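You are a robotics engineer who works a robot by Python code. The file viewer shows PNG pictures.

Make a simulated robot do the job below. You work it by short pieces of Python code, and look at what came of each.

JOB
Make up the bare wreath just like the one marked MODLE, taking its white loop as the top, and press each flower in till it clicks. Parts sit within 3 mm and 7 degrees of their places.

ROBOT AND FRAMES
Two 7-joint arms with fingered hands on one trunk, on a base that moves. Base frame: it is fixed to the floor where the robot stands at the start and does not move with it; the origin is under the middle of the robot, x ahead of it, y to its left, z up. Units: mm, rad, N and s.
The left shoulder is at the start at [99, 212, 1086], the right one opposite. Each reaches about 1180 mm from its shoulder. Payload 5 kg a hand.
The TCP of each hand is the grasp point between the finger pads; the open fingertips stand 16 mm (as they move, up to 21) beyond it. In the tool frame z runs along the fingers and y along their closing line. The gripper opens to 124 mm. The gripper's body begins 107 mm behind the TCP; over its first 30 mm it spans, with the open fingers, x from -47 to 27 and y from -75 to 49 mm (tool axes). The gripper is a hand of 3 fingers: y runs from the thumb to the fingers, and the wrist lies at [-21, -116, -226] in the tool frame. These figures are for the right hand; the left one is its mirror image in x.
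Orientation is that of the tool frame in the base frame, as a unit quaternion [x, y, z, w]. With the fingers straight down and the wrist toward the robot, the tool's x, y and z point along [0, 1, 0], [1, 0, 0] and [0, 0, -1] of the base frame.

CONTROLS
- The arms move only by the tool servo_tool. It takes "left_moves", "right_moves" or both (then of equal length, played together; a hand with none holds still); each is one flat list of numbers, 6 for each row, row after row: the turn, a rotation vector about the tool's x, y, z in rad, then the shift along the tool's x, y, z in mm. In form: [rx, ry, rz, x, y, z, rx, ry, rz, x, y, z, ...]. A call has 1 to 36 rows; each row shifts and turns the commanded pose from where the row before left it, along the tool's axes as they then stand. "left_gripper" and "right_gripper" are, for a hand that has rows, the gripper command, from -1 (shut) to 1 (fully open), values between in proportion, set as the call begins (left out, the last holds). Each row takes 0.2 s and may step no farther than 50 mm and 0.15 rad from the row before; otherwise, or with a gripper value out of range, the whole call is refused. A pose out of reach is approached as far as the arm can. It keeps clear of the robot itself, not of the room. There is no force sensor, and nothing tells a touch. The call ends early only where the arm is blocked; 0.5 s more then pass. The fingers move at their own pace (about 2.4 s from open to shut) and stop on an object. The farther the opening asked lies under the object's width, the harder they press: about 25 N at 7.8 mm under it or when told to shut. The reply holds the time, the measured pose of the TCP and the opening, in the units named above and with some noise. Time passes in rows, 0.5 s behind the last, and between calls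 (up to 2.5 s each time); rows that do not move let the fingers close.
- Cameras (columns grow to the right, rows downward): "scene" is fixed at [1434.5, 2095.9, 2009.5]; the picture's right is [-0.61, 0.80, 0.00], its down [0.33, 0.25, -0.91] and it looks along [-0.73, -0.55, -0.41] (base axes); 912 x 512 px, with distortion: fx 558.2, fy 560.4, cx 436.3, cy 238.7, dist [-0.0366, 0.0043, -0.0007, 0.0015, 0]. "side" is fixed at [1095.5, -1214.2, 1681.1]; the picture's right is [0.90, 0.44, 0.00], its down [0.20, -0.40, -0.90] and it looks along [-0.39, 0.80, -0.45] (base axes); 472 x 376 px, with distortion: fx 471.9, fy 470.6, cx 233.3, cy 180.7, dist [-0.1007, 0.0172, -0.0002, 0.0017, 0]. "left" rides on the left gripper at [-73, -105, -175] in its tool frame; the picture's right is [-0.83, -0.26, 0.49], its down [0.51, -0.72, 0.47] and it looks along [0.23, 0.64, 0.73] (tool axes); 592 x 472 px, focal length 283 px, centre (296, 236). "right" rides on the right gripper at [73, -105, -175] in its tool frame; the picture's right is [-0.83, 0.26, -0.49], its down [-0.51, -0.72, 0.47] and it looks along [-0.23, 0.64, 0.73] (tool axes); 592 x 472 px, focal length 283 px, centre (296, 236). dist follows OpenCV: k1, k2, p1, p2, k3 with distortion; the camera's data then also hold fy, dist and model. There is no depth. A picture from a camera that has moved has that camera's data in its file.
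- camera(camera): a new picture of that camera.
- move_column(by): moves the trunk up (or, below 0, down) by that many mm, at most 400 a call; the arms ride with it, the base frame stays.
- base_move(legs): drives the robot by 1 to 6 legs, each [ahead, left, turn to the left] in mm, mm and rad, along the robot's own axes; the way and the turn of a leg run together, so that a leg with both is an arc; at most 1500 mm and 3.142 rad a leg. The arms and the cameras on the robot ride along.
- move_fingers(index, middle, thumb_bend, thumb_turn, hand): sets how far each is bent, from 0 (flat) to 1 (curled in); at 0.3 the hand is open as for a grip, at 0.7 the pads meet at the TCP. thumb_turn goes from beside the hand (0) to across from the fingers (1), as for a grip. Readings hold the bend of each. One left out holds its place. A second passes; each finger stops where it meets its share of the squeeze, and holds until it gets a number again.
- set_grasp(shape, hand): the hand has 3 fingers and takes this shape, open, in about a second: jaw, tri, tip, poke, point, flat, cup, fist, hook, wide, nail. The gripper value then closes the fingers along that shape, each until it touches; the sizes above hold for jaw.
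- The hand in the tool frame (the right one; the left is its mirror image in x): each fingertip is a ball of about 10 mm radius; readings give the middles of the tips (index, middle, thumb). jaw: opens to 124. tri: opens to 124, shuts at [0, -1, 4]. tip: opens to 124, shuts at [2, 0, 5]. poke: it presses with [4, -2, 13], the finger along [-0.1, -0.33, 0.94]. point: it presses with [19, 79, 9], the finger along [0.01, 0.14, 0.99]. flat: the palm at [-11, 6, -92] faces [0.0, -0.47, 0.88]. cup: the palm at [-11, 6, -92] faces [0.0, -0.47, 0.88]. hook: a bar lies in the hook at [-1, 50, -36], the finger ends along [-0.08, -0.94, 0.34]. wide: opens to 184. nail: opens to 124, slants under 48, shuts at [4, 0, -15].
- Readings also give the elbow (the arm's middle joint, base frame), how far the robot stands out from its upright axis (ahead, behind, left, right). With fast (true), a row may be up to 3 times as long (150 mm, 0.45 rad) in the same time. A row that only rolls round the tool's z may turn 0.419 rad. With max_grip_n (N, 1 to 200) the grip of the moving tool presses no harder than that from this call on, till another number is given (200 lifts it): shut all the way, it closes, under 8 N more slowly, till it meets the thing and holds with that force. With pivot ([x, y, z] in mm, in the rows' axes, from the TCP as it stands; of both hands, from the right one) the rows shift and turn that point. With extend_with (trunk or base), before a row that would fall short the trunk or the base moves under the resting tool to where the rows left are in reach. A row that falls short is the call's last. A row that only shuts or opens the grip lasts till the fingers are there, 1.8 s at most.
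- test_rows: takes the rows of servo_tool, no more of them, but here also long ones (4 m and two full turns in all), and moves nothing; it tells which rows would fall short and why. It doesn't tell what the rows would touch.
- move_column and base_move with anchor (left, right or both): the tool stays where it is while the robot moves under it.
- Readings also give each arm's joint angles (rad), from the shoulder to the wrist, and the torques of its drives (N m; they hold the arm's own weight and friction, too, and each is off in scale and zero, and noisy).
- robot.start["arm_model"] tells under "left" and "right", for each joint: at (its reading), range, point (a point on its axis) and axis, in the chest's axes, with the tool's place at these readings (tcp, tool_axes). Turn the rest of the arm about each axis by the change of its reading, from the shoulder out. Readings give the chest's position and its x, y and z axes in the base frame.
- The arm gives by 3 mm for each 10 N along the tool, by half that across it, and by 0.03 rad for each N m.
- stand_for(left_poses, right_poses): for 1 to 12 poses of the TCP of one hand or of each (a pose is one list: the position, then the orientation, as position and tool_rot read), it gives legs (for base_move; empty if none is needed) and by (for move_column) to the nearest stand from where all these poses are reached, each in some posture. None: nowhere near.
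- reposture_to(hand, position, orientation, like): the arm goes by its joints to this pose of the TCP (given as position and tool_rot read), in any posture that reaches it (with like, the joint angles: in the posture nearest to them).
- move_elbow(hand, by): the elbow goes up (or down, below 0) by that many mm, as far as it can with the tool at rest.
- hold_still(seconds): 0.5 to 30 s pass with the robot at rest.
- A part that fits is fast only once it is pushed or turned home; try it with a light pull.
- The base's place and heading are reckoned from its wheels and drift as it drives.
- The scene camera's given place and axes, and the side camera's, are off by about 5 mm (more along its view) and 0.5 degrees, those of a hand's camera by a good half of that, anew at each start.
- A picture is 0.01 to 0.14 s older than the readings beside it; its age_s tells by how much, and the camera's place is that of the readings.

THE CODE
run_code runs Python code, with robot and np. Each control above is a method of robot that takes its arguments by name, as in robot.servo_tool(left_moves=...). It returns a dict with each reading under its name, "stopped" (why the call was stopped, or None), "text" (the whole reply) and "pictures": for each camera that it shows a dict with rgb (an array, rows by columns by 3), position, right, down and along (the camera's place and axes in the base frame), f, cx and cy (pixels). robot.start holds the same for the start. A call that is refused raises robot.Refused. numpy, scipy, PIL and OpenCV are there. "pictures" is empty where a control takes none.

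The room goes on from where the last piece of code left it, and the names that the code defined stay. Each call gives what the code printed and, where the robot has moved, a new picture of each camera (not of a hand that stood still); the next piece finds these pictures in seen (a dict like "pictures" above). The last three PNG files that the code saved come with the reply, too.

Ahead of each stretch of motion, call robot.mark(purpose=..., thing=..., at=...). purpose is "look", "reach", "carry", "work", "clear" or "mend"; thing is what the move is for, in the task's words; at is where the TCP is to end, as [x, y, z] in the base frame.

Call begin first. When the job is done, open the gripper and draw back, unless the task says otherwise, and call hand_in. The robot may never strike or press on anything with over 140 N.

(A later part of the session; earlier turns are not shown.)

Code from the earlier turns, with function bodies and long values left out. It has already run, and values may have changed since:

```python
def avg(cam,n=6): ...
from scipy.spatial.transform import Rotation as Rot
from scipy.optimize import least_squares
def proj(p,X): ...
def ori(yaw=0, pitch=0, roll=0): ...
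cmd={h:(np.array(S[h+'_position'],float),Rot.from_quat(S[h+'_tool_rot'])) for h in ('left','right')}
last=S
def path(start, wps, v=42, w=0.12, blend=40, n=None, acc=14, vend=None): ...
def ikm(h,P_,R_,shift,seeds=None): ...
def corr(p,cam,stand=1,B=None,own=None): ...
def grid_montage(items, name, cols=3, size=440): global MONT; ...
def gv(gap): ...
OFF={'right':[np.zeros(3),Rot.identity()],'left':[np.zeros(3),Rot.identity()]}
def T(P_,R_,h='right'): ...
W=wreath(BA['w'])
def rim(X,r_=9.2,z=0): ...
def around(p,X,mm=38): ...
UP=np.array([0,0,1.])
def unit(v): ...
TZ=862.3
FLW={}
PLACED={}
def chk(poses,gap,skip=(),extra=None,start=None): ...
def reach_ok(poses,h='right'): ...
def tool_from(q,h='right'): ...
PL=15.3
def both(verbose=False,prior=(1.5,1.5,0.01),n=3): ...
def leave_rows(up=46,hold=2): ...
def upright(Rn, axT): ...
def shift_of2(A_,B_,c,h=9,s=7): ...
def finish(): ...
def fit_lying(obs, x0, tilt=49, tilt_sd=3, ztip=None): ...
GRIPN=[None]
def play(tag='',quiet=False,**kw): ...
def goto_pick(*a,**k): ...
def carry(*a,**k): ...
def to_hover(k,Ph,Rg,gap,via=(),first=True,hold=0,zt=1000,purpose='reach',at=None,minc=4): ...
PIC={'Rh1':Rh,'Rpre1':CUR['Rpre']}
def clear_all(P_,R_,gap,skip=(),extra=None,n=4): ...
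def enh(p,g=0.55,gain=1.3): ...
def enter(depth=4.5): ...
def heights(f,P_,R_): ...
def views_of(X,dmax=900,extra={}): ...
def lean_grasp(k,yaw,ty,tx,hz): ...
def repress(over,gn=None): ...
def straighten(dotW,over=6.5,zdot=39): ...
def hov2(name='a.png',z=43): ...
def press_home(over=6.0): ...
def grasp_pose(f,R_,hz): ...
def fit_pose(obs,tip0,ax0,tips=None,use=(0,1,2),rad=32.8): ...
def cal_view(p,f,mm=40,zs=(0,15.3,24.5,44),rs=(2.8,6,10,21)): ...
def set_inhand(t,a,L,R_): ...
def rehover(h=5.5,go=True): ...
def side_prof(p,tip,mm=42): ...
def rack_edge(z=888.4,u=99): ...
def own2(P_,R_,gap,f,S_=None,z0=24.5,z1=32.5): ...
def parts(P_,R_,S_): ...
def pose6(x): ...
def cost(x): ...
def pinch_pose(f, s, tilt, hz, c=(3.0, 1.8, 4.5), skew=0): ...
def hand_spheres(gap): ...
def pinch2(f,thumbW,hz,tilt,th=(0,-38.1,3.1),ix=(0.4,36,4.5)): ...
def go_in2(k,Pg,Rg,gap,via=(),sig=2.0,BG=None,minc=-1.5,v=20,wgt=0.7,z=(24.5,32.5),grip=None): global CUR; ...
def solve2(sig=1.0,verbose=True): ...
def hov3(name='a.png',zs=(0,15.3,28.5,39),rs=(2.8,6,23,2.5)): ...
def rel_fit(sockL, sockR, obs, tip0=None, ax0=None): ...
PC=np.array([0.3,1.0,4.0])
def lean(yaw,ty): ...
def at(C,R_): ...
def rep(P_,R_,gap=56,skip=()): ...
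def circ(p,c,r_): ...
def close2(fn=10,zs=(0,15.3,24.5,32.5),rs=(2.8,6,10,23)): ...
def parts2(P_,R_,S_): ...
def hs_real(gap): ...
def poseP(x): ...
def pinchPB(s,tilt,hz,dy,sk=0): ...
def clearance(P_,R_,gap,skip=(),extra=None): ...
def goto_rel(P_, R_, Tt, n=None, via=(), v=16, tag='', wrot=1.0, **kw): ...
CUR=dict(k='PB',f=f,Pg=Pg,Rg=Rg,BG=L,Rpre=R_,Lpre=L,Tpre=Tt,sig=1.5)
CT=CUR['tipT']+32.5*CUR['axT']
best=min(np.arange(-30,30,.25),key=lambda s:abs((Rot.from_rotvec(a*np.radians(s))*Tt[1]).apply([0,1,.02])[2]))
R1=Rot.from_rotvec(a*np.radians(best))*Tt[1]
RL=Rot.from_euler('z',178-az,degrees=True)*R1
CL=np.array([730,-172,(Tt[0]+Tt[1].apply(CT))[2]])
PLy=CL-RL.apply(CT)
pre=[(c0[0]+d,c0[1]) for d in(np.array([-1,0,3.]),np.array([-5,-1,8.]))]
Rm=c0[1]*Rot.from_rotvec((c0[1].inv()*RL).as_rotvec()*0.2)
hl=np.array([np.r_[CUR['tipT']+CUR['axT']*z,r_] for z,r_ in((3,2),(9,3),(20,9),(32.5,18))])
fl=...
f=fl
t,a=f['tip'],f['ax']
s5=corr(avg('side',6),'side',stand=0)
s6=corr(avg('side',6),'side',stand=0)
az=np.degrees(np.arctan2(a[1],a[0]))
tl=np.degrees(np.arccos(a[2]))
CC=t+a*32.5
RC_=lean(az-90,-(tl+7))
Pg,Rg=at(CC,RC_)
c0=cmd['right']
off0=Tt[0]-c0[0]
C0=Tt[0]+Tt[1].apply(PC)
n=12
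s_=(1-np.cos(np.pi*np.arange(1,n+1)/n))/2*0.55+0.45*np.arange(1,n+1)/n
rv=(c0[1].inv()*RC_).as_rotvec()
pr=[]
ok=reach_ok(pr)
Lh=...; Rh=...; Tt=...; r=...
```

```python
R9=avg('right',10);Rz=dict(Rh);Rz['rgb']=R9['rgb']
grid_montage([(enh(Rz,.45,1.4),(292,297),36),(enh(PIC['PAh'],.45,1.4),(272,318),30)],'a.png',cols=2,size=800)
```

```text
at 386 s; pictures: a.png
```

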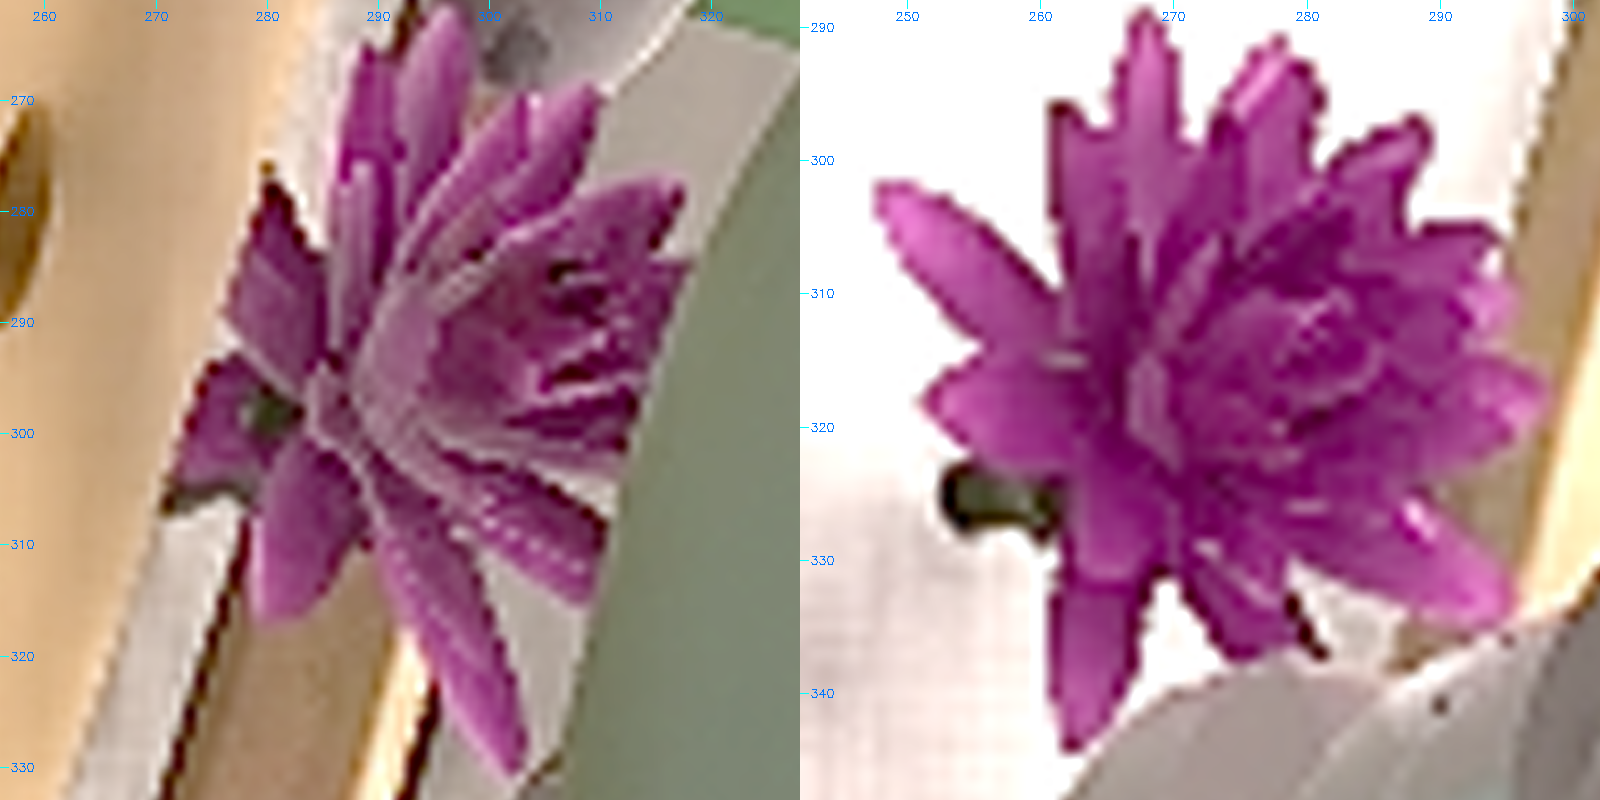

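```python
t,a=fit_lying([(Rh,(272.7,303.6),3.5,.8),(Rh,(281,299.5),17,1.5),(Rh,(309.5,290),49,1.3)],(755,-168,178),tilt=50.5,tilt_sd=0.7,ztip=TZ+1.2)
FLW['PB'].update(tip=t,ax=a);f=FLW['PB'];Tt=tool_from(Rh)
cT=Tt[1].inv().apply(t+a*32.5-Tt[0]);print('centre in tool',cT,'axis in tool',Tt[1].inv().apply(a)*57.3)
```

```text
tip [ 749.5 -170.4  863.5] az 179.8 tilt 50.0 sd [2.3 1.2] [2.1 0.6] head [ 721.9 -170.3  886.6] res [ 0.2  0.1  0.7  0.3 -1.4 -0.4 -0.7]
centre in tool [ 2.1  2.5 -1.4] axis in tool [ -7.7  -1.2 -56.8]
at 386 s; pictures: none, as the robot has not moved
```

```python
ob=[(Rh,(272.7,303.6),3.5,.8),(Rh,(281,299.5),17,1.5),(Rh,(309.5,290),49,1.3)]
def un(x): return x[:3],np.array([np.sin(x[4])*np.cos(x[3]),np.sin(x[4])*np.sin(x[3]),np.cos(x[4])])
def res(x):
    t,a=un(x);return np.r_[np.concatenate([(proj(p,t+a*z)-np.array(uv))/s for p,uv,z,s in ob]),(x[0]-755.5)/1.2,(x[2]-863.5)/1.5,(x[4]-np.radians(50.5))/0.02]
s=least_squares(res,[755,-168,863.5,3.1,0.88]);t,a=un(s.x);print(t,np.degrees(s.x[3:]),s.fun)
FLW['PB'].update(tip=t,ax=a);f=FLW['PB']
cT=Tt[1].inv().apply(t+a*32.5-Tt[0]);print('centre in tool',cT,'axis in tool',Tt[1].inv().apply(a)*57.3)
d=Tt[1].apply(cT-PC-[0,0.5,0]);print(d,clear_all(Tt[0]+d,Tt[1],54,skip=('PB',)))
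CUR=dict(k='PB',f=f,Pg=Tt[0]+d,Rg=Tt[1],BG=Lh,Rpre=Rh,Lpre=Lh,Tpre=Tt,sig=1.5)
c0=cmd['right'];play('centre',quiet=True,right=[(c0[0]+d*s_,c0[1]) for s_ in(.6,1.0)])
print(close2(zs=(0,15.3,25.5,30,49),rs=(2.8,6,11,23,3)))
print('centre in tool',CUR['tip0']+32.5*CUR['ax0'])
```

```text
[ 755.1 -167.9  862.4] [178.6  49.5] [ 0.7  0.2  1.   0.3 -1.3 -0.4 -0.3 -0.7 -0.8]
centre in tool [-0.2  5.7  3.9] axis in tool [ -8.2  -0.3 -56.7]
[0.3 4.2 0.5] [(2.2, 'bar'), (5.5, 'rack'), (10.3, 'table'), (46.8, 'ledge')]
 wreath [577.9 552. ] 6.84 moved [0.  0.3]
47.3 [[0.3, 31.9, 4.3], [-12.2, -3.4, -66.1], [0.7, -33.1, 3.5]] span 65.0 heights [31.3 32.2] shift [-1.8  5.9] 388.0
True
centre in tool [-0.1  1.   3.2]
at 388 s; pictures: scene, right, side, a.png
```

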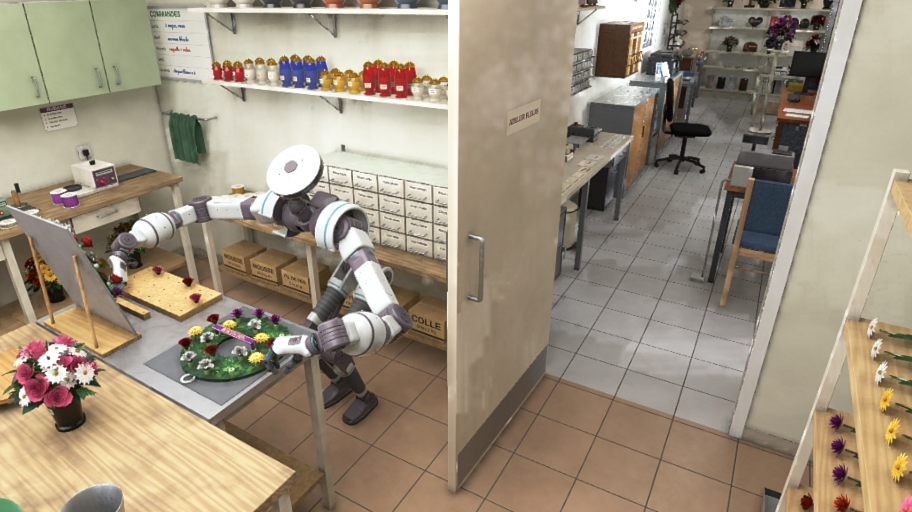

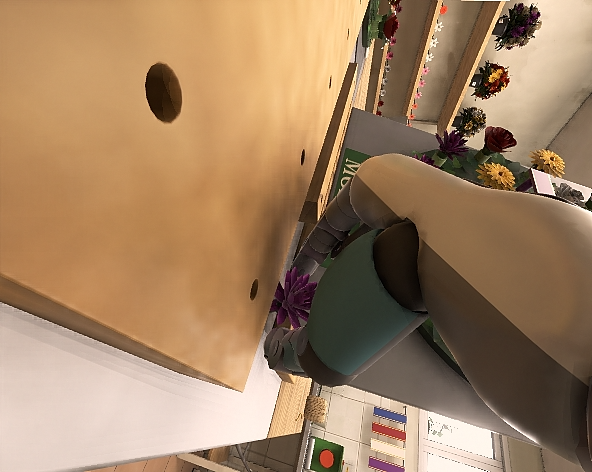

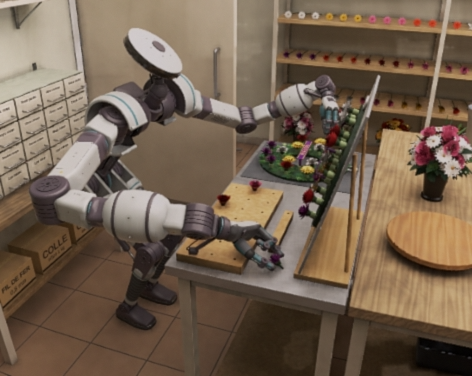

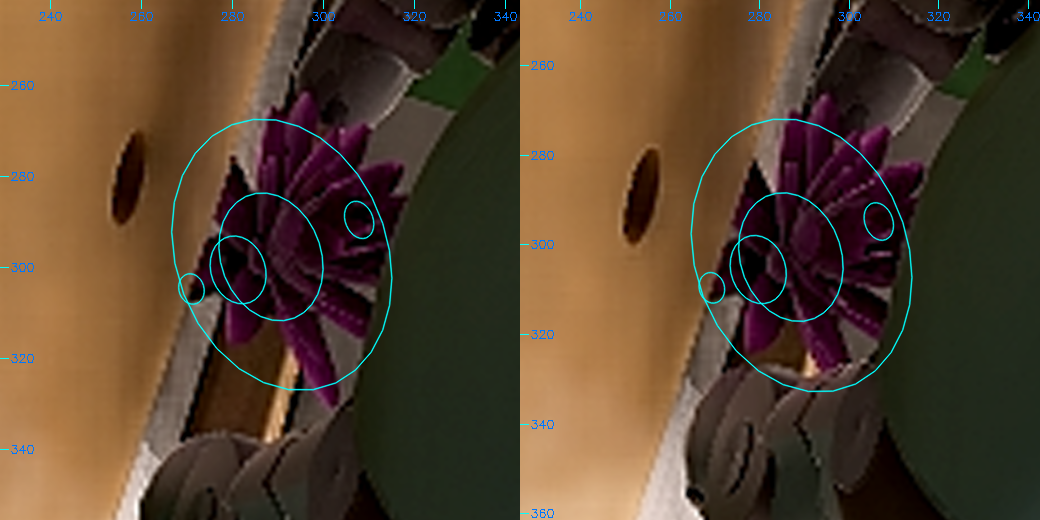

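```python
CUR['own']=[];CUR['tipT'],CUR['axT']=solve2(sig=1.3);CUR['sig']=1.5
best=None
for y in range(0,136,10):
    Rn=upright(ori(y),CUR['axT']);P_=W['O8']-UP*PL-Rn.apply(CUR['tipT']);q,e,pts,mg=ikm('right',P_,Rn,(0,0,0),[last['right_joint angles']])
    print(y,clear_all(P_,Rn,58,skip=('sockets','PB'),n=3),'ik %.1f mg %.2f'%(e,mg),np.round(q,1))
```

```text
in hand: tip [ 4.6  1.  35.4] sd [1.3 1.2 1.3] axis*57 [ -8.2  -0.2 -56.7] cost 0.0
0 [(-0.0, 'I6'), (13.7, 'O9'), (36.2, 'table')] ik 0.0 mg 0.16 [ 2.5 -0.2 -1.7  1.6  1.3 -1.6  1.8]
10 [(7.4, 'I6'), (7.5, 'O9'), (34.9, 'O7')] ik 0.0 mg 0.21 [ 2.5 -0.2 -1.7  1.7  1.2 -1.6  1.7]
20 [(2.6, 'O9'), (15.6, 'I6'), (28.0, 'O7')] ik 0.0 mg 0.25 [ 2.4 -0.1 -1.6  1.7  1.1 -1.5  1.5]
30 [(0.4, 'O9'), (21.2, 'O7'), (23.0, 'I6')] ik 0.0 mg 0.30 [ 2.3 -0.1 -1.6  1.8  1.1 -1.5  1.3]
40 [(1.5, 'O9'), (14.4, 'O7'), (27.9, 'I6')] ik 0.0 mg 0.34 [ 2.3 -0.1 -1.6  1.8  1.1 -1.4  1.2]
50 [(5.7, 'O9'), (8.8, 'O7'), (31.0, 'I6')] ik 0.0 mg 0.38 [ 2.3 -0.  -1.6  1.8  1.1 -1.3  1. ]
60 [(4.9, 'O7'), (12.0, 'O9'), (33.3, 'I6')] ik 0.0 mg 0.41 [ 2.3  0.  -1.6  1.8  1.1 -1.2  0.8]
70 [(3.5, 'O7'), (19.5, 'O9'), (34.7, 'I6')] ik 0.0 mg 0.43 [ 2.3  0.  -1.6  1.8  1.2 -1.1  0.6]
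80 [(4.9, 'O7'), (27.7, 'O9'), (36.2, 'table')] ik 0.0 mg 0.45 [ 2.4  0.  -1.7  1.8  1.4 -0.9  0.4]
90 [(8.7, 'O7'), (32.4, 'O9'), (36.2, 'table')] ik 0.0 mg 0.46 [ 2.4  0.1 -1.7  1.7  1.6 -0.8  0.1]
100 [(14.3, 'O7'), (29.4, 'I6'), (35.0, 'I5')] ik 0.0 mg 0.46 [ 2.4  0.1 -1.7  1.7  1.7 -0.8 -0.2]
110 [(21.0, 'O7'), (22.5, 'I6'), (33.7, 'I5')] ik 0.0 mg 0.45 [ 2.4  0.  -1.7  1.6  1.9 -0.8 -0.5]
120 [(15.6, 'I6'), (28.4, 'O7'), (34.7, 'I5')] ik 0.0 mg 0.43 [ 2.4  0.  -1.6  1.6  2.  -0.9 -0.7]
130 [(8.8, 'I6'), (36.1, 'O7'), (36.2, 'table')] ik 0.0 mg 0.41 [ 2.3  0.  -1.6  1.5  2.1 -1.  -1. ]
at 388 s; pictures: none, as the robot has not moved
```

```python
c0=cmd['right'];GRIPN[0]=14
via=[(c0[0]+np.array([-25,10,85.]),c0[1]),(np.array([600,120,1000.]),lean(100,-22))]
ok=carry('O8',ori(117),via=via,lift=(1.5,6,15,28),hov=7)
print(ok,last['right_fingertips'])
if 'Th' in CUR:
    hov3('b.png',zs=(0,15.3,25.5,30,49),rs=(2.8,6,11,23,3));hov2(z=49)
```

```text
O8 rows 30 clear (21.7, 'I6', 25) True
right at [452.4 648.5 933.7] err [ 0.7 -1.2 -2.3] rot err(base,deg) [0.17, -0.24, -0.09] gap 46.4 t 394.4 stopped None
 gap 46.4 elbow [445.6, 105.1, 1089.8] q [2.194, 0.03, -1.41, 1.58, 1.763, -1.103, -0.572]
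 wreath [577.8 551.7] 6.77 moved [-0.  -0.3]
 pin fit [-0.7  0.8 -1.9] q 0.43 visible 19 head shift px [ 0.4 -0.1]
 in hand: tip [ 4.   0.5 34.8] sd [0.7 1.1 0.7] axis*57 [ -9.2   0.3 -56.6] cost 0.3
 tip - socket [-1.  -1.   6.4] axis*57 [ 0.4  0.8 57.3]
True [[0.3, 31.9, 4.3], [-11.5, -2.9, -71.2], [0.7, -33.1, 3.5]]
at 394 s; pictures: scene, right, side, b.png, a.png
```

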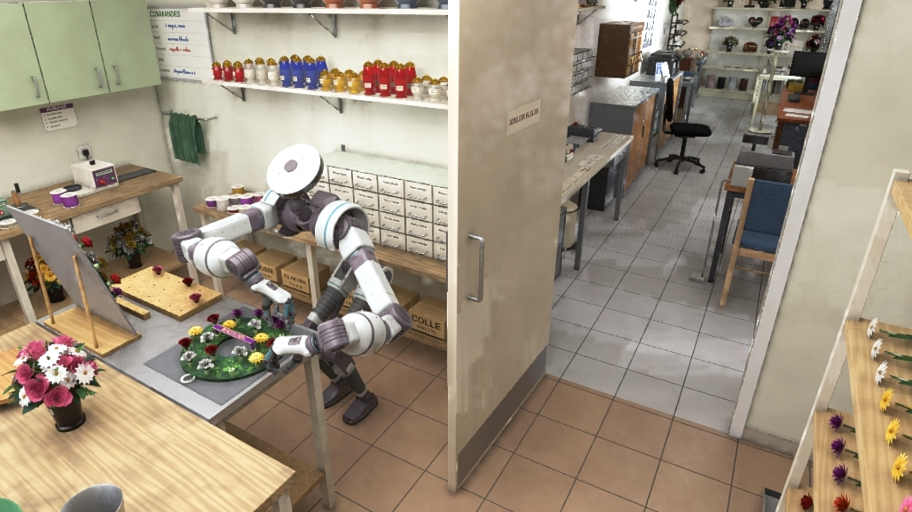

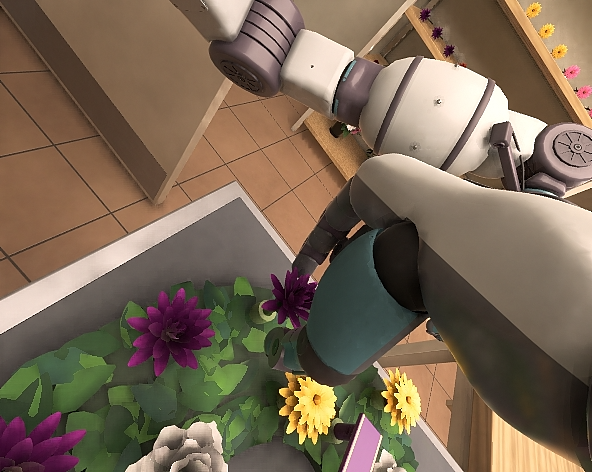

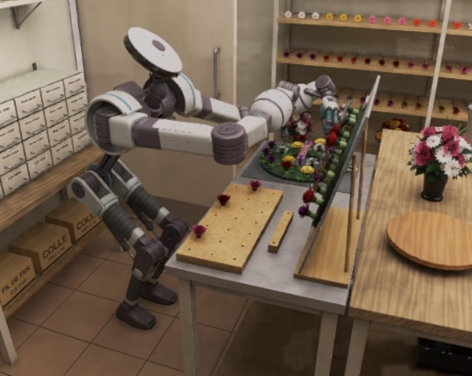

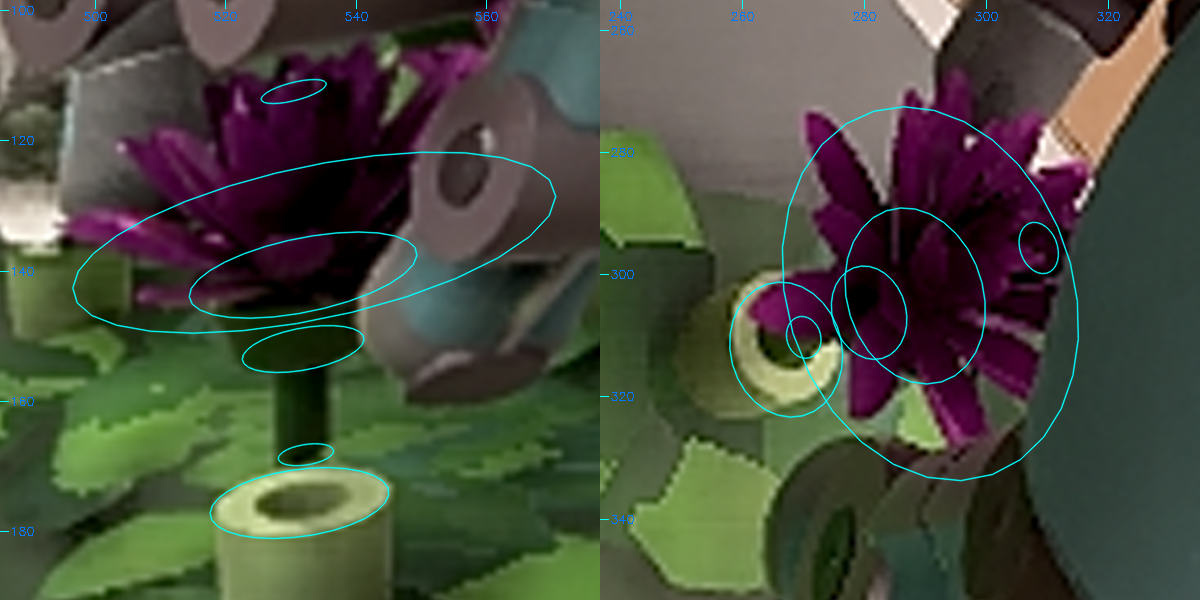

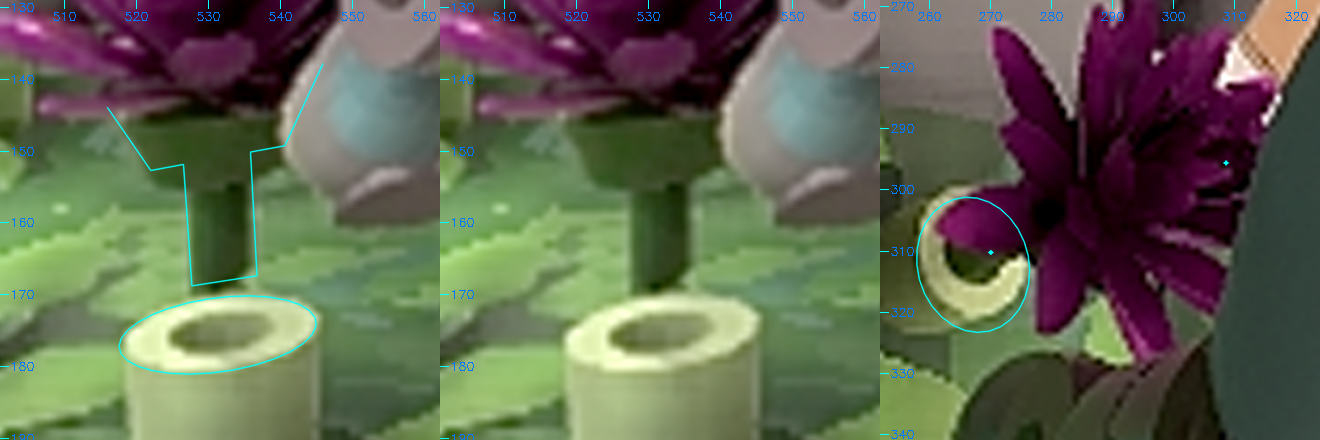

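```python
t,a,(L2_,R2_)=rel_fit((531.7,175.1),(267.5,310.3),[('L',(531.7,166),2.5,1.2),('L',(531.3,152),15.3,1.0),('L',(531,111),49,2.0),('R',(272,308.7),3,.9),('R',(308.5,295),49,1.3)])
Tt2=tool_from(R2_);tp=Tt2[0]+Tt2[1].apply(CUR['tipT']);ap=Tt2[1].apply(CUR['axT'])
t=0.5*(t+tp);a=unit(a+ap);print(t-W['O8'],a*57.3)
set_inhand(t,a,CUR['Lh'],R2_)
GRIPN[0]=22
enter(5.0)
X=W['O8']
grid_montage([around(enh(p,.6,1.25),X+UP*12,34)+(proj(p,rim(X)),proj(p,[X+UP*44])) for p in(CUR['Le'],CUR['Re'])],'a.png',cols=2,size=600)
```

```text
socket by left [-0.5 -0.5  0. ] by right [-1.1  1.1  0. ]
tip [452.3 649.1 898.8] axis*57 [ 0.   0.2 57.3] sd [0.5 0.8 0.5] [1.1 1.8] res [ 0.  -0.3  0.1 -0.1 -0.3  0.6  0.3  0.  -0.4 -0.1]
prior tip [ 0.1 -1.9  6.1] axis [ 0.4  0.8 57.3] -> tip [-0.2 -1.3  6. ]
[-0.  -1.6  6. ] [ 0.2  0.5 57.3]
 wreath [577.8 551.9] 6.82 moved [-0.   0.2]
 entered: tip - socket [-0.9  0.9 -4.4] give 0.6 force [ 0.3  1.2 -1.5] slip [-0.5 -0.1]
at 395 s; pictures: scene, right, side, a.png
```

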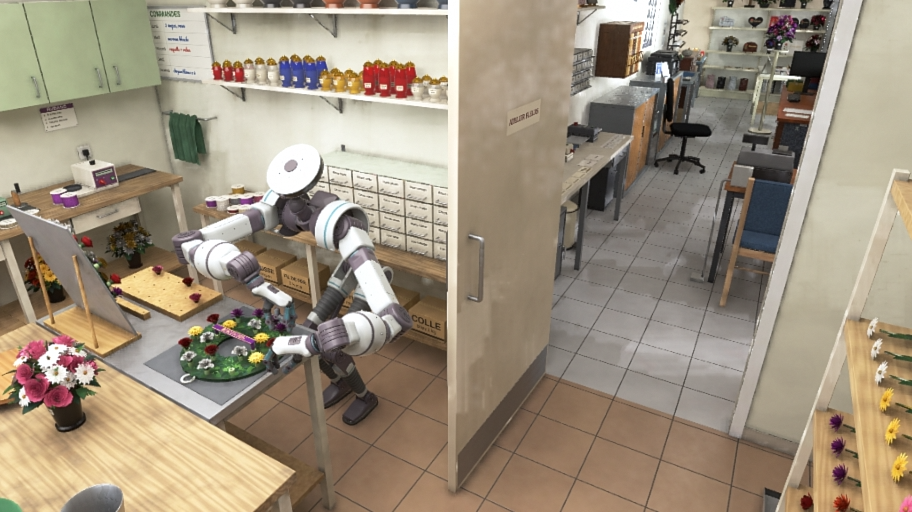

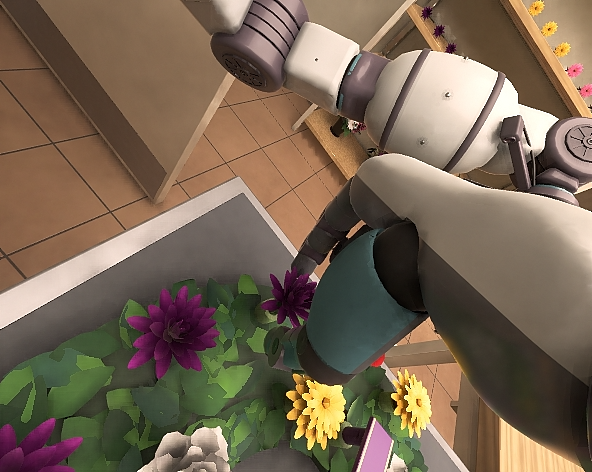

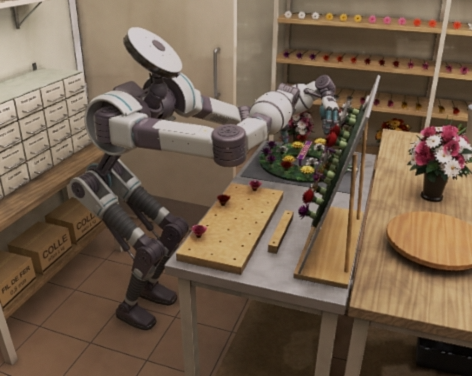

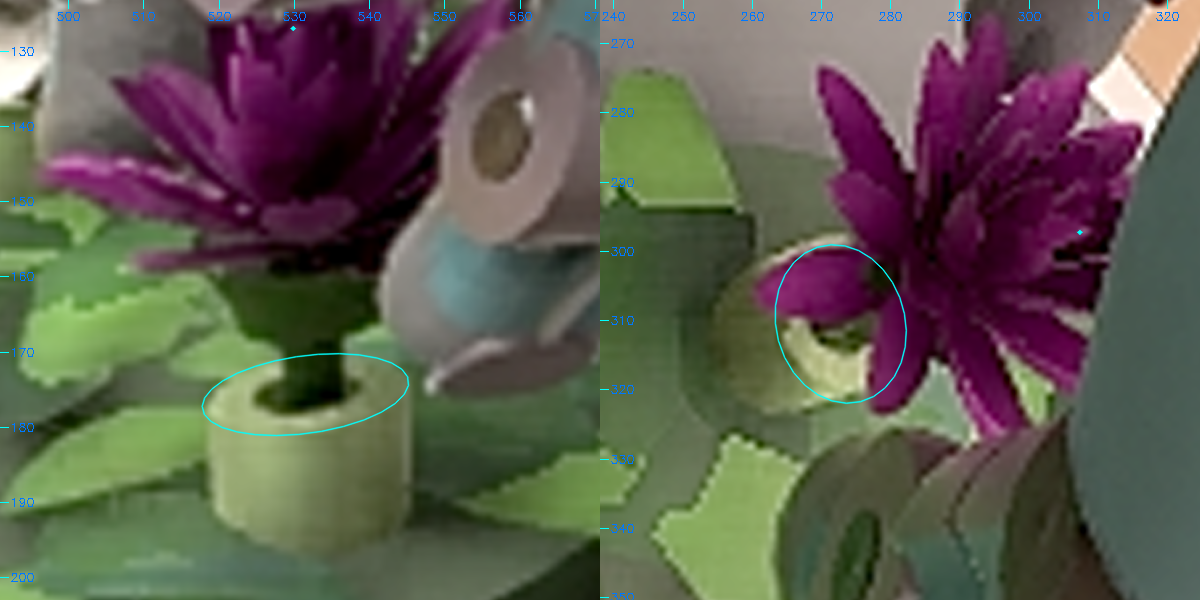

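```python
ok=press_home(5.8)
print(last['right_fingertips'])
```

```text
wreath [578.  552.9] 7.03 moved [0.1 1. ]
 pressed: tip - socket [ -0.   -0.4 -16.1] give 5.0 force [1.8 1.  9.4] gap 45.0 slip [0.1 0. ]
 pull: flower rose 3.3 mm, wreath beside it rose 3.0 mm own view of wreath moved px [-1.7  0.2] force [ 1.1  0.3 -5.8]
 wreath near it rose 2.6 (5 patches)
fast
[[0.7, 31.0, 4.2], [-11.5, -2.9, -71.2], [1.4, -33.7, 3.1]]
at 398 s; pictures: scene, right, side, a.png
```

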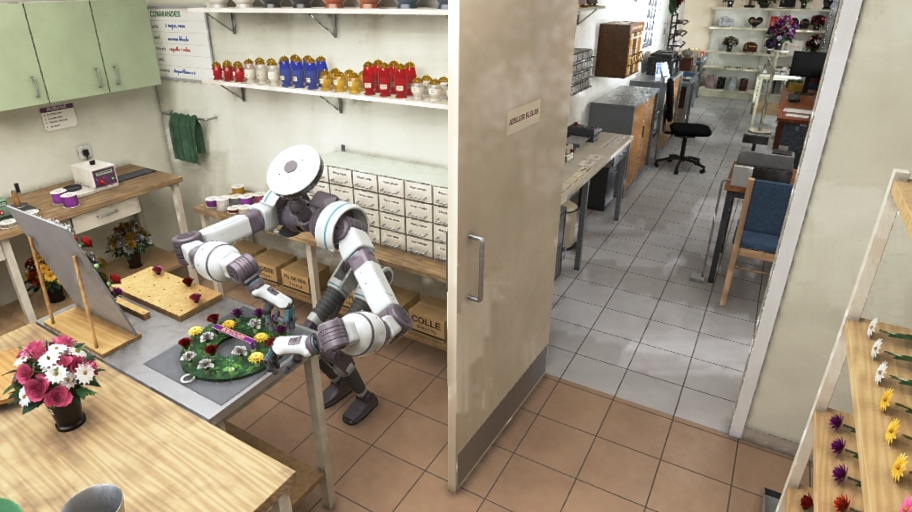

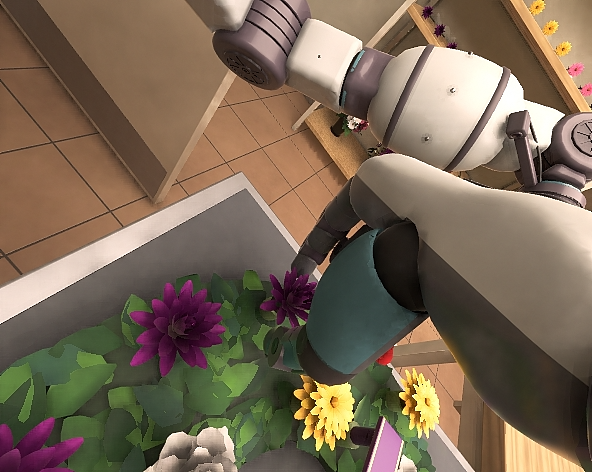

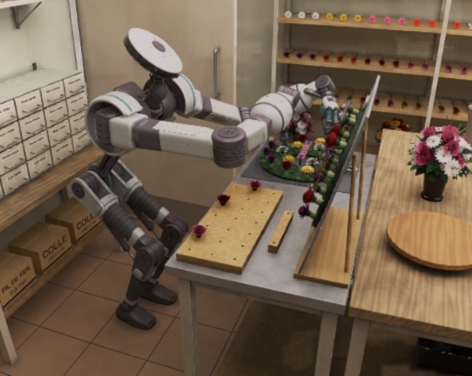

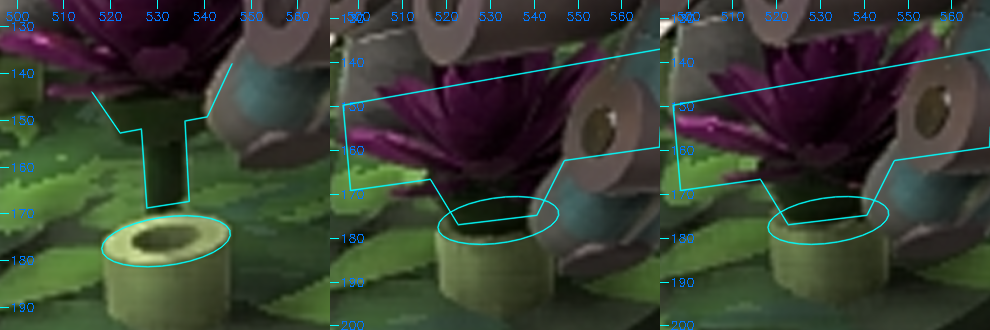

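```python
f=FLW['H04'];q0=last['right_joint angles'];PLACED['O8']='purple'
for y in(30,50,70,90): print('pick',y,rep(*at(f['tip']+UP*38.8,lean(y,-11)),gap=58,skip=('H04',)))
for y in(-10,0,10,70,80,90,100,110): print('O11',y,rep(*at(W['O11']+UP*(37.5-PL),lean(y,-11)),gap=58,skip=('sockets',)))
del PLACED['O8']
```

```text
pick 30 [(13.1, 'rack'), (38.8, 'table'), (81.2, 'H16')] ik 0.0 mg 0.07 elbow [ 117. -375. 1104.] q [ 2.3  1.3 -1.5  2.4  1.2 -1.2  0.6]
pick 50 [(12.4, 'rack'), (38.8, 'table'), (73.6, 'H16')] ik 0.0 mg 0.14 elbow [  98. -381. 1082.] q [ 2.1  1.4 -1.3  2.4  1.4 -1.1  0.1]
pick 70 [(12.4, 'rack'), (38.8, 'table'), (73.9, 'H16')] ik 0.0 mg 0.23 elbow [  95. -382. 1093.] q [ 2.2  1.4 -1.5  2.3  1.7 -1.  -0.4]
pick 90 [(12.4, 'rack'), (38.8, 'table'), (81.4, 'H16')] ik 0.0 mg 0.33 elbow [ 114. -376. 1089.] q [ 2.2  1.3 -1.4  2.2  2.  -1.1 -0.9]
O11 -10 [(6.5, 'O10'), (15.7, 'I8'), (28.1, 'O12')] ik 12.0 mg 0.02 elbow [ 398.  294. 1128.] q [ 2.3 -0.4 -1.6  0.9  1.  -1.6  1.3]
O11 0 [(9.3, 'I8'), (9.8, 'O10'), (34.8, 'O12')] ik 0.0 mg 0.03 elbow [ 399.  288. 1142.] q [ 2.3 -0.4 -1.6  0.9  1.1 -1.5  1.2]
O11 10 [(3.0, 'I8'), (15.0, 'O10'), (41.2, 'O12')] ik 0.0 mg 0.09 elbow [ 412.  262. 1130.] q [ 2.3 -0.3 -1.6  1.   1.  -1.5  1.1]
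O11 70 [(9.9, 'I8'), (34.8, 'O12'), (40.4, 'I1')] ik 0.0 mg 0.29 elbow [ 439.  170. 1128.] q [ 2.3 -0.1 -1.6  1.1  1.5 -1.   0. ]
O11 80 [(16.8, 'I8'), (27.9, 'O12'), (37.0, 'I1')] ik 0.0 mg 0.29 elbow [ 440.  170. 1127.] q [ 2.3 -0.1 -1.6  1.1  1.6 -0.9 -0.3]
O11 90 [(21.4, 'O12'), (24.1, 'I8'), (35.3, 'I1')] ik 0.0 mg 0.28 elbow [ 439.  175. 1126.] q [ 2.3 -0.1 -1.6  1.   1.8 -0.9 -0.5]
O11 100 [(15.1, 'O12'), (30.6, 'O10'), (31.6, 'I8')] ik 0.0 mg 0.26 elbow [ 436.  186. 1124.] q [ 2.3 -0.1 -1.6  0.9  1.9 -1.  -0.8]
O11 110 [(10.0, 'O12'), (22.8, 'O10'), (38.1, 'I1')] ik 0.0 mg 0.22 elbow [ 432.  205. 1123.] q [ 2.3 -0.2 -1.6  0.8  2.1 -1.1 -1.1]
at 398 s; pictures: none, as the robot has not moved
```

```python
f=FLW['H04'];f['tip'][2]=888.7-PL+0.3
Pg,Rg=at(f['tip']+UP*37.8,lean(88,-11))
Ph=Pg+np.array([-3,0,38.])
via=[(Ph+np.array([0,50,35.]),Rg)]
pre,top=leave_rows(max(985-cmd['right'][0][2],40),2);st=pre[-1]
pr=pre+path(st,[top]+via+[T(Ph,Rg)],blend=30,acc=24,vend=12)
c=chk(pr[len(pre):],58,start=st);print(len(pr),c)
if c[0]>9:
    finish()
    res=to_hover('H04',Ph,Rg,58,via=via,hold=2,zt=985,at=Pg)
    if res:
        Lh,Rh=res;PIC['H04h']=Rh
        grid_montage([cal_view(enh(p,.6,1.3),f,45,(15.3,25.5,44),(6,11,21)) for p in(Rh,Lh)],'a.png',cols=2,size=600)
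```

```text
22 (23.2, 'H04', 17)
H04 rows 22 leave (17.8, 'I6', 2) clear (14.5, 'O8', 0) True flower px [[247.0, 314.0], [268.0, 307.0]]
right at [453.1  41.  950.1] err [ 0.2 -1.9 -4. ] rot err(base,deg) [0.07, -0.02, 0.05] gap 58.6 t 403.8 stopped None
[114.9, -370.3, 1081.5] [2.075, 1.335, -1.22, 2.175, 1.972, -1.168, -0.784]
 wreath [577.3 552. ] 7.03 moved [-0.7 -0.9]
at 404 s; pictures: scene, right, side, a.png
```

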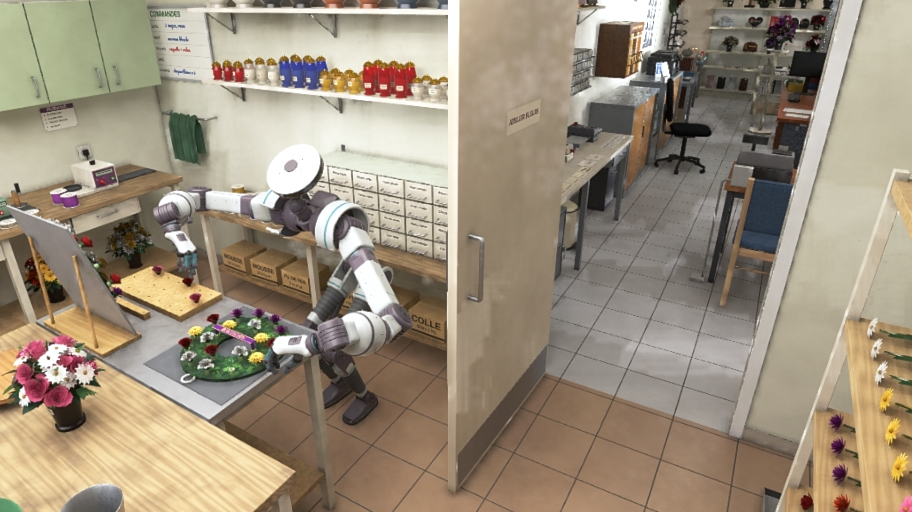

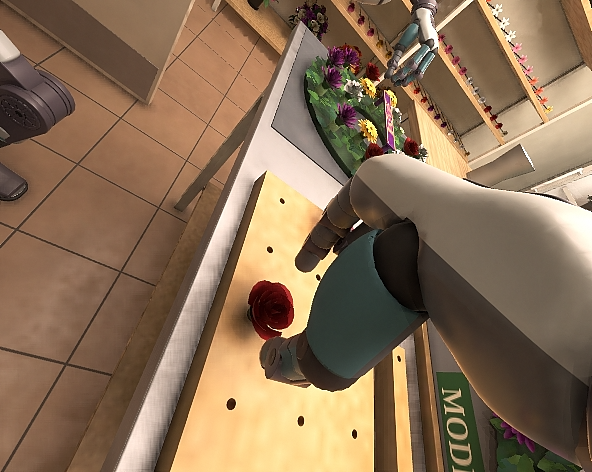

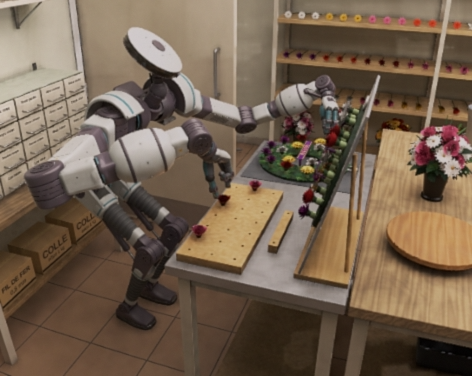

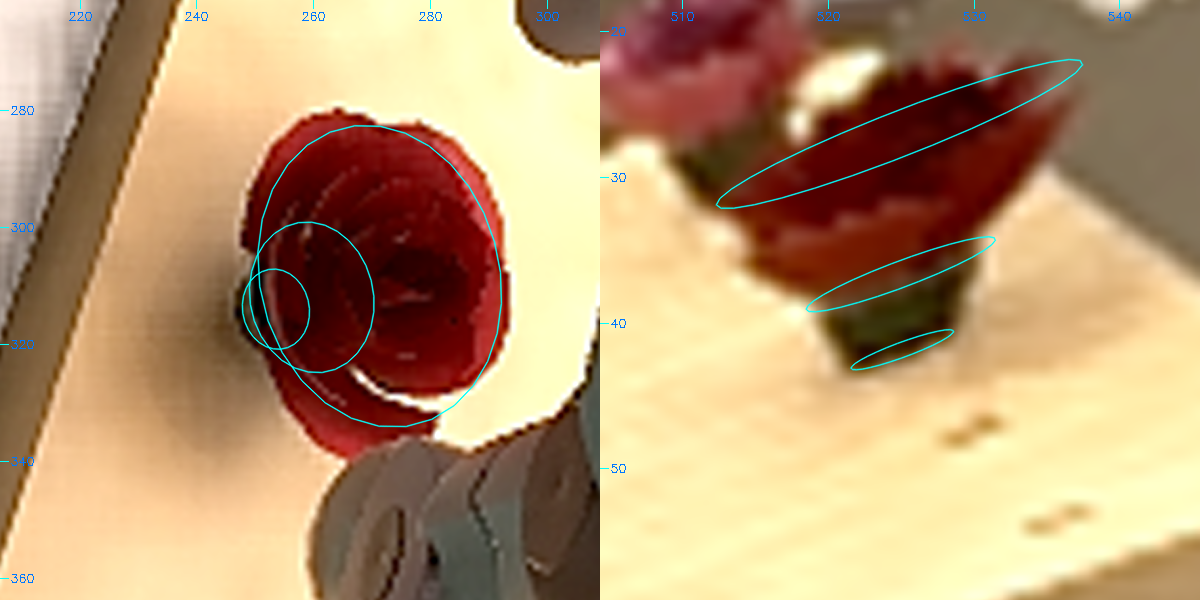

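```python
ok=go_in2('H04',Pg,Rg,58,z=(25,46),wgt=0.4,v=24)
if ok:
    Tt=CUR['Tpre'];d=Pg-Tt[0]
    if np.linalg.norm(d[:2])>2.2 or abs(d[2])>1.6:
        c0=cmd['right'];print('recentre',d);play('centre',quiet=True,right=[(c0[0]+d*s_,c0[1]) for s_ in(.6,.85)])
    print(close2(zs=(15.3,25.5,44),rs=(6,11,21)));print('centre in tool',CUR['tip0']+37.8*CUR['ax0'])
```

```text
5 (13.9, 'rack', 4) [17.6, 8.2, 4.3, 4.2, 4.3] offset [-1.  -0.2 -2. ]
 wreath [577.5 551.6] 6.88 moved [ 0.2 -0.4]
off [ 1.2 -0.5 -2.4] rot [0.  0.1 0.1] finger heights [34.7 98.1 36.4] [[0.5, 39.2, 4.7], [-12.2, -3.6, -57.4], [0.5, -39.7, 2.9]] dtorque [ 0.4  1.3  0.8  1.5  0.1 -0.1 -0.1]
recentre [-1.2  0.5  2.4]
 wreath [577.3 551.8] 6.96 moved [-0.1  0.2]
47.2 [[0.6, 30.7, 5.0], [-12.0, -3.8, -65.2], [-0.4, -34.5, 3.3]] span 65.2 heights [36.4 38.2] shift [-1.3  2.9] 407.3
True
centre in tool [0.5 0.4 3.6]
at 407 s; pictures: scene, right, side, a.png
```

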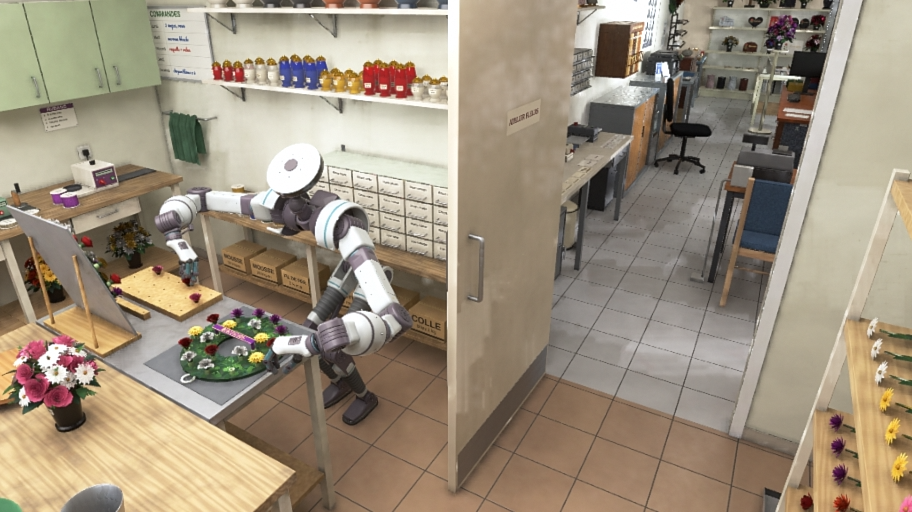

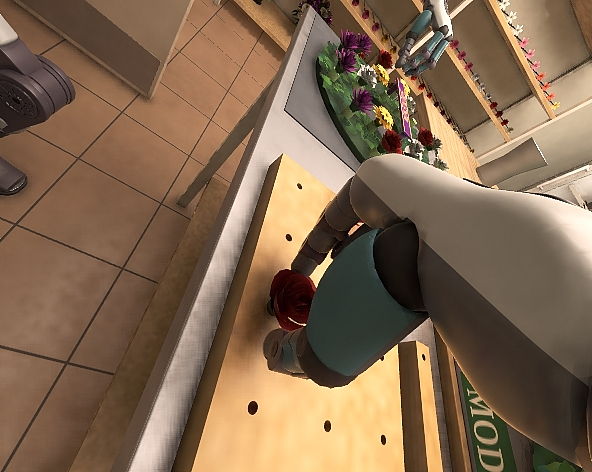

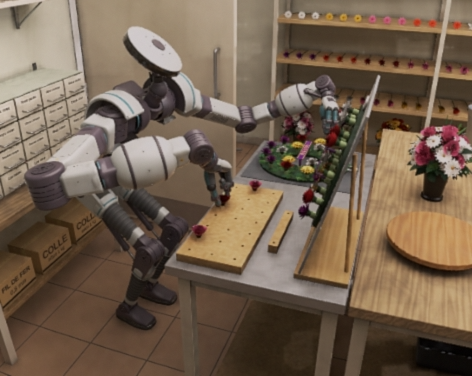

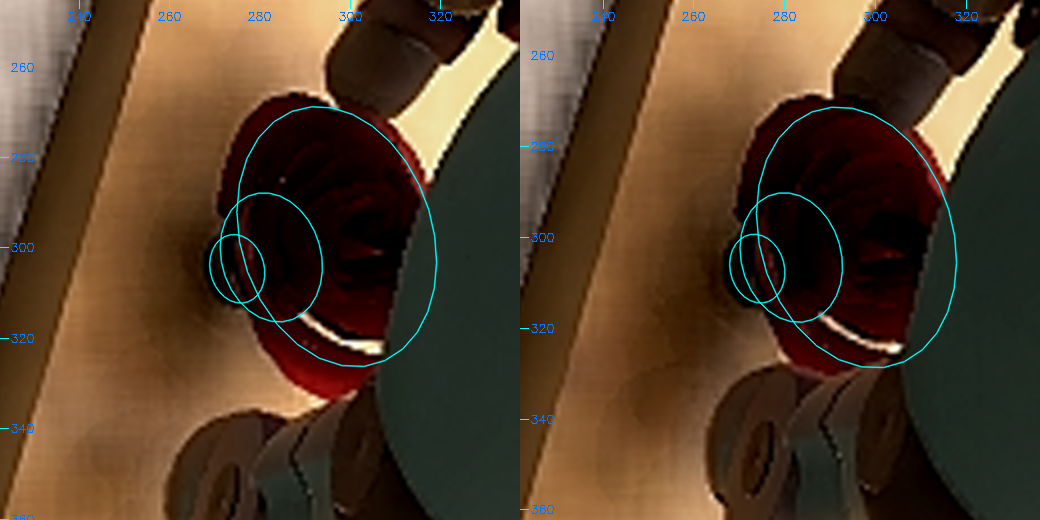

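```python
CUR['own']=[];CUR['tipT'],CUR['axT']=solve2(sig=1.2);CUR['sig']=1.5
GRIPN[0]=14
ok=carry('O11',ori(88),lift=(2,7,15,27),hov=7,zt=995)
print(ok,last['right_fingertips'])
if 'Th' in CUR:
    hov3('b.png',zs=(0,15.3,25.5,44),rs=(2.8,6,11,21));hov2(z=44)
```

```text
in hand: tip [ 7.6  0.2 40.7] sd [1.2 1.1 1.2] axis*57 [-10.9  -0.7 -56.3] cost 0.0
O11 rows 26 clear (21.7, 'rack', 0) True
right at [675.3 677.7 940.3] err [ 0.4 -0.1 -1.4] rot err(base,deg) [0.4, -0.2, 0.2] gap 44.0 t 413.1 stopped None
 gap 44.0 elbow [434.6, 176.6, 1135.0] q [2.279, -0.119, -1.529, 1.026, 1.723, -0.981, -0.478]
 wreath [577.3 551.8] 6.96 moved [0. 0.]
 pin fit [ 1.3  1.2 -2.6] q 0.72 visible 19 head shift px [0.1 0.1]
 in hand: tip [ 8.2 -0.9 39.5] sd [0.8 1.  0.9] axis*57 [-11.5   1.  -56.1] cost 0.8
 tip - socket [-2.9  0.5  5.7] axis*57 [ 0.6  1.5 57.3]
True [[0.6, 30.7, 5.0], [-12.6, -2.5, -70.7], [1.0, -34.0, 3.9]]
at 413 s; pictures: scene, right, side, b.png, a.png
```

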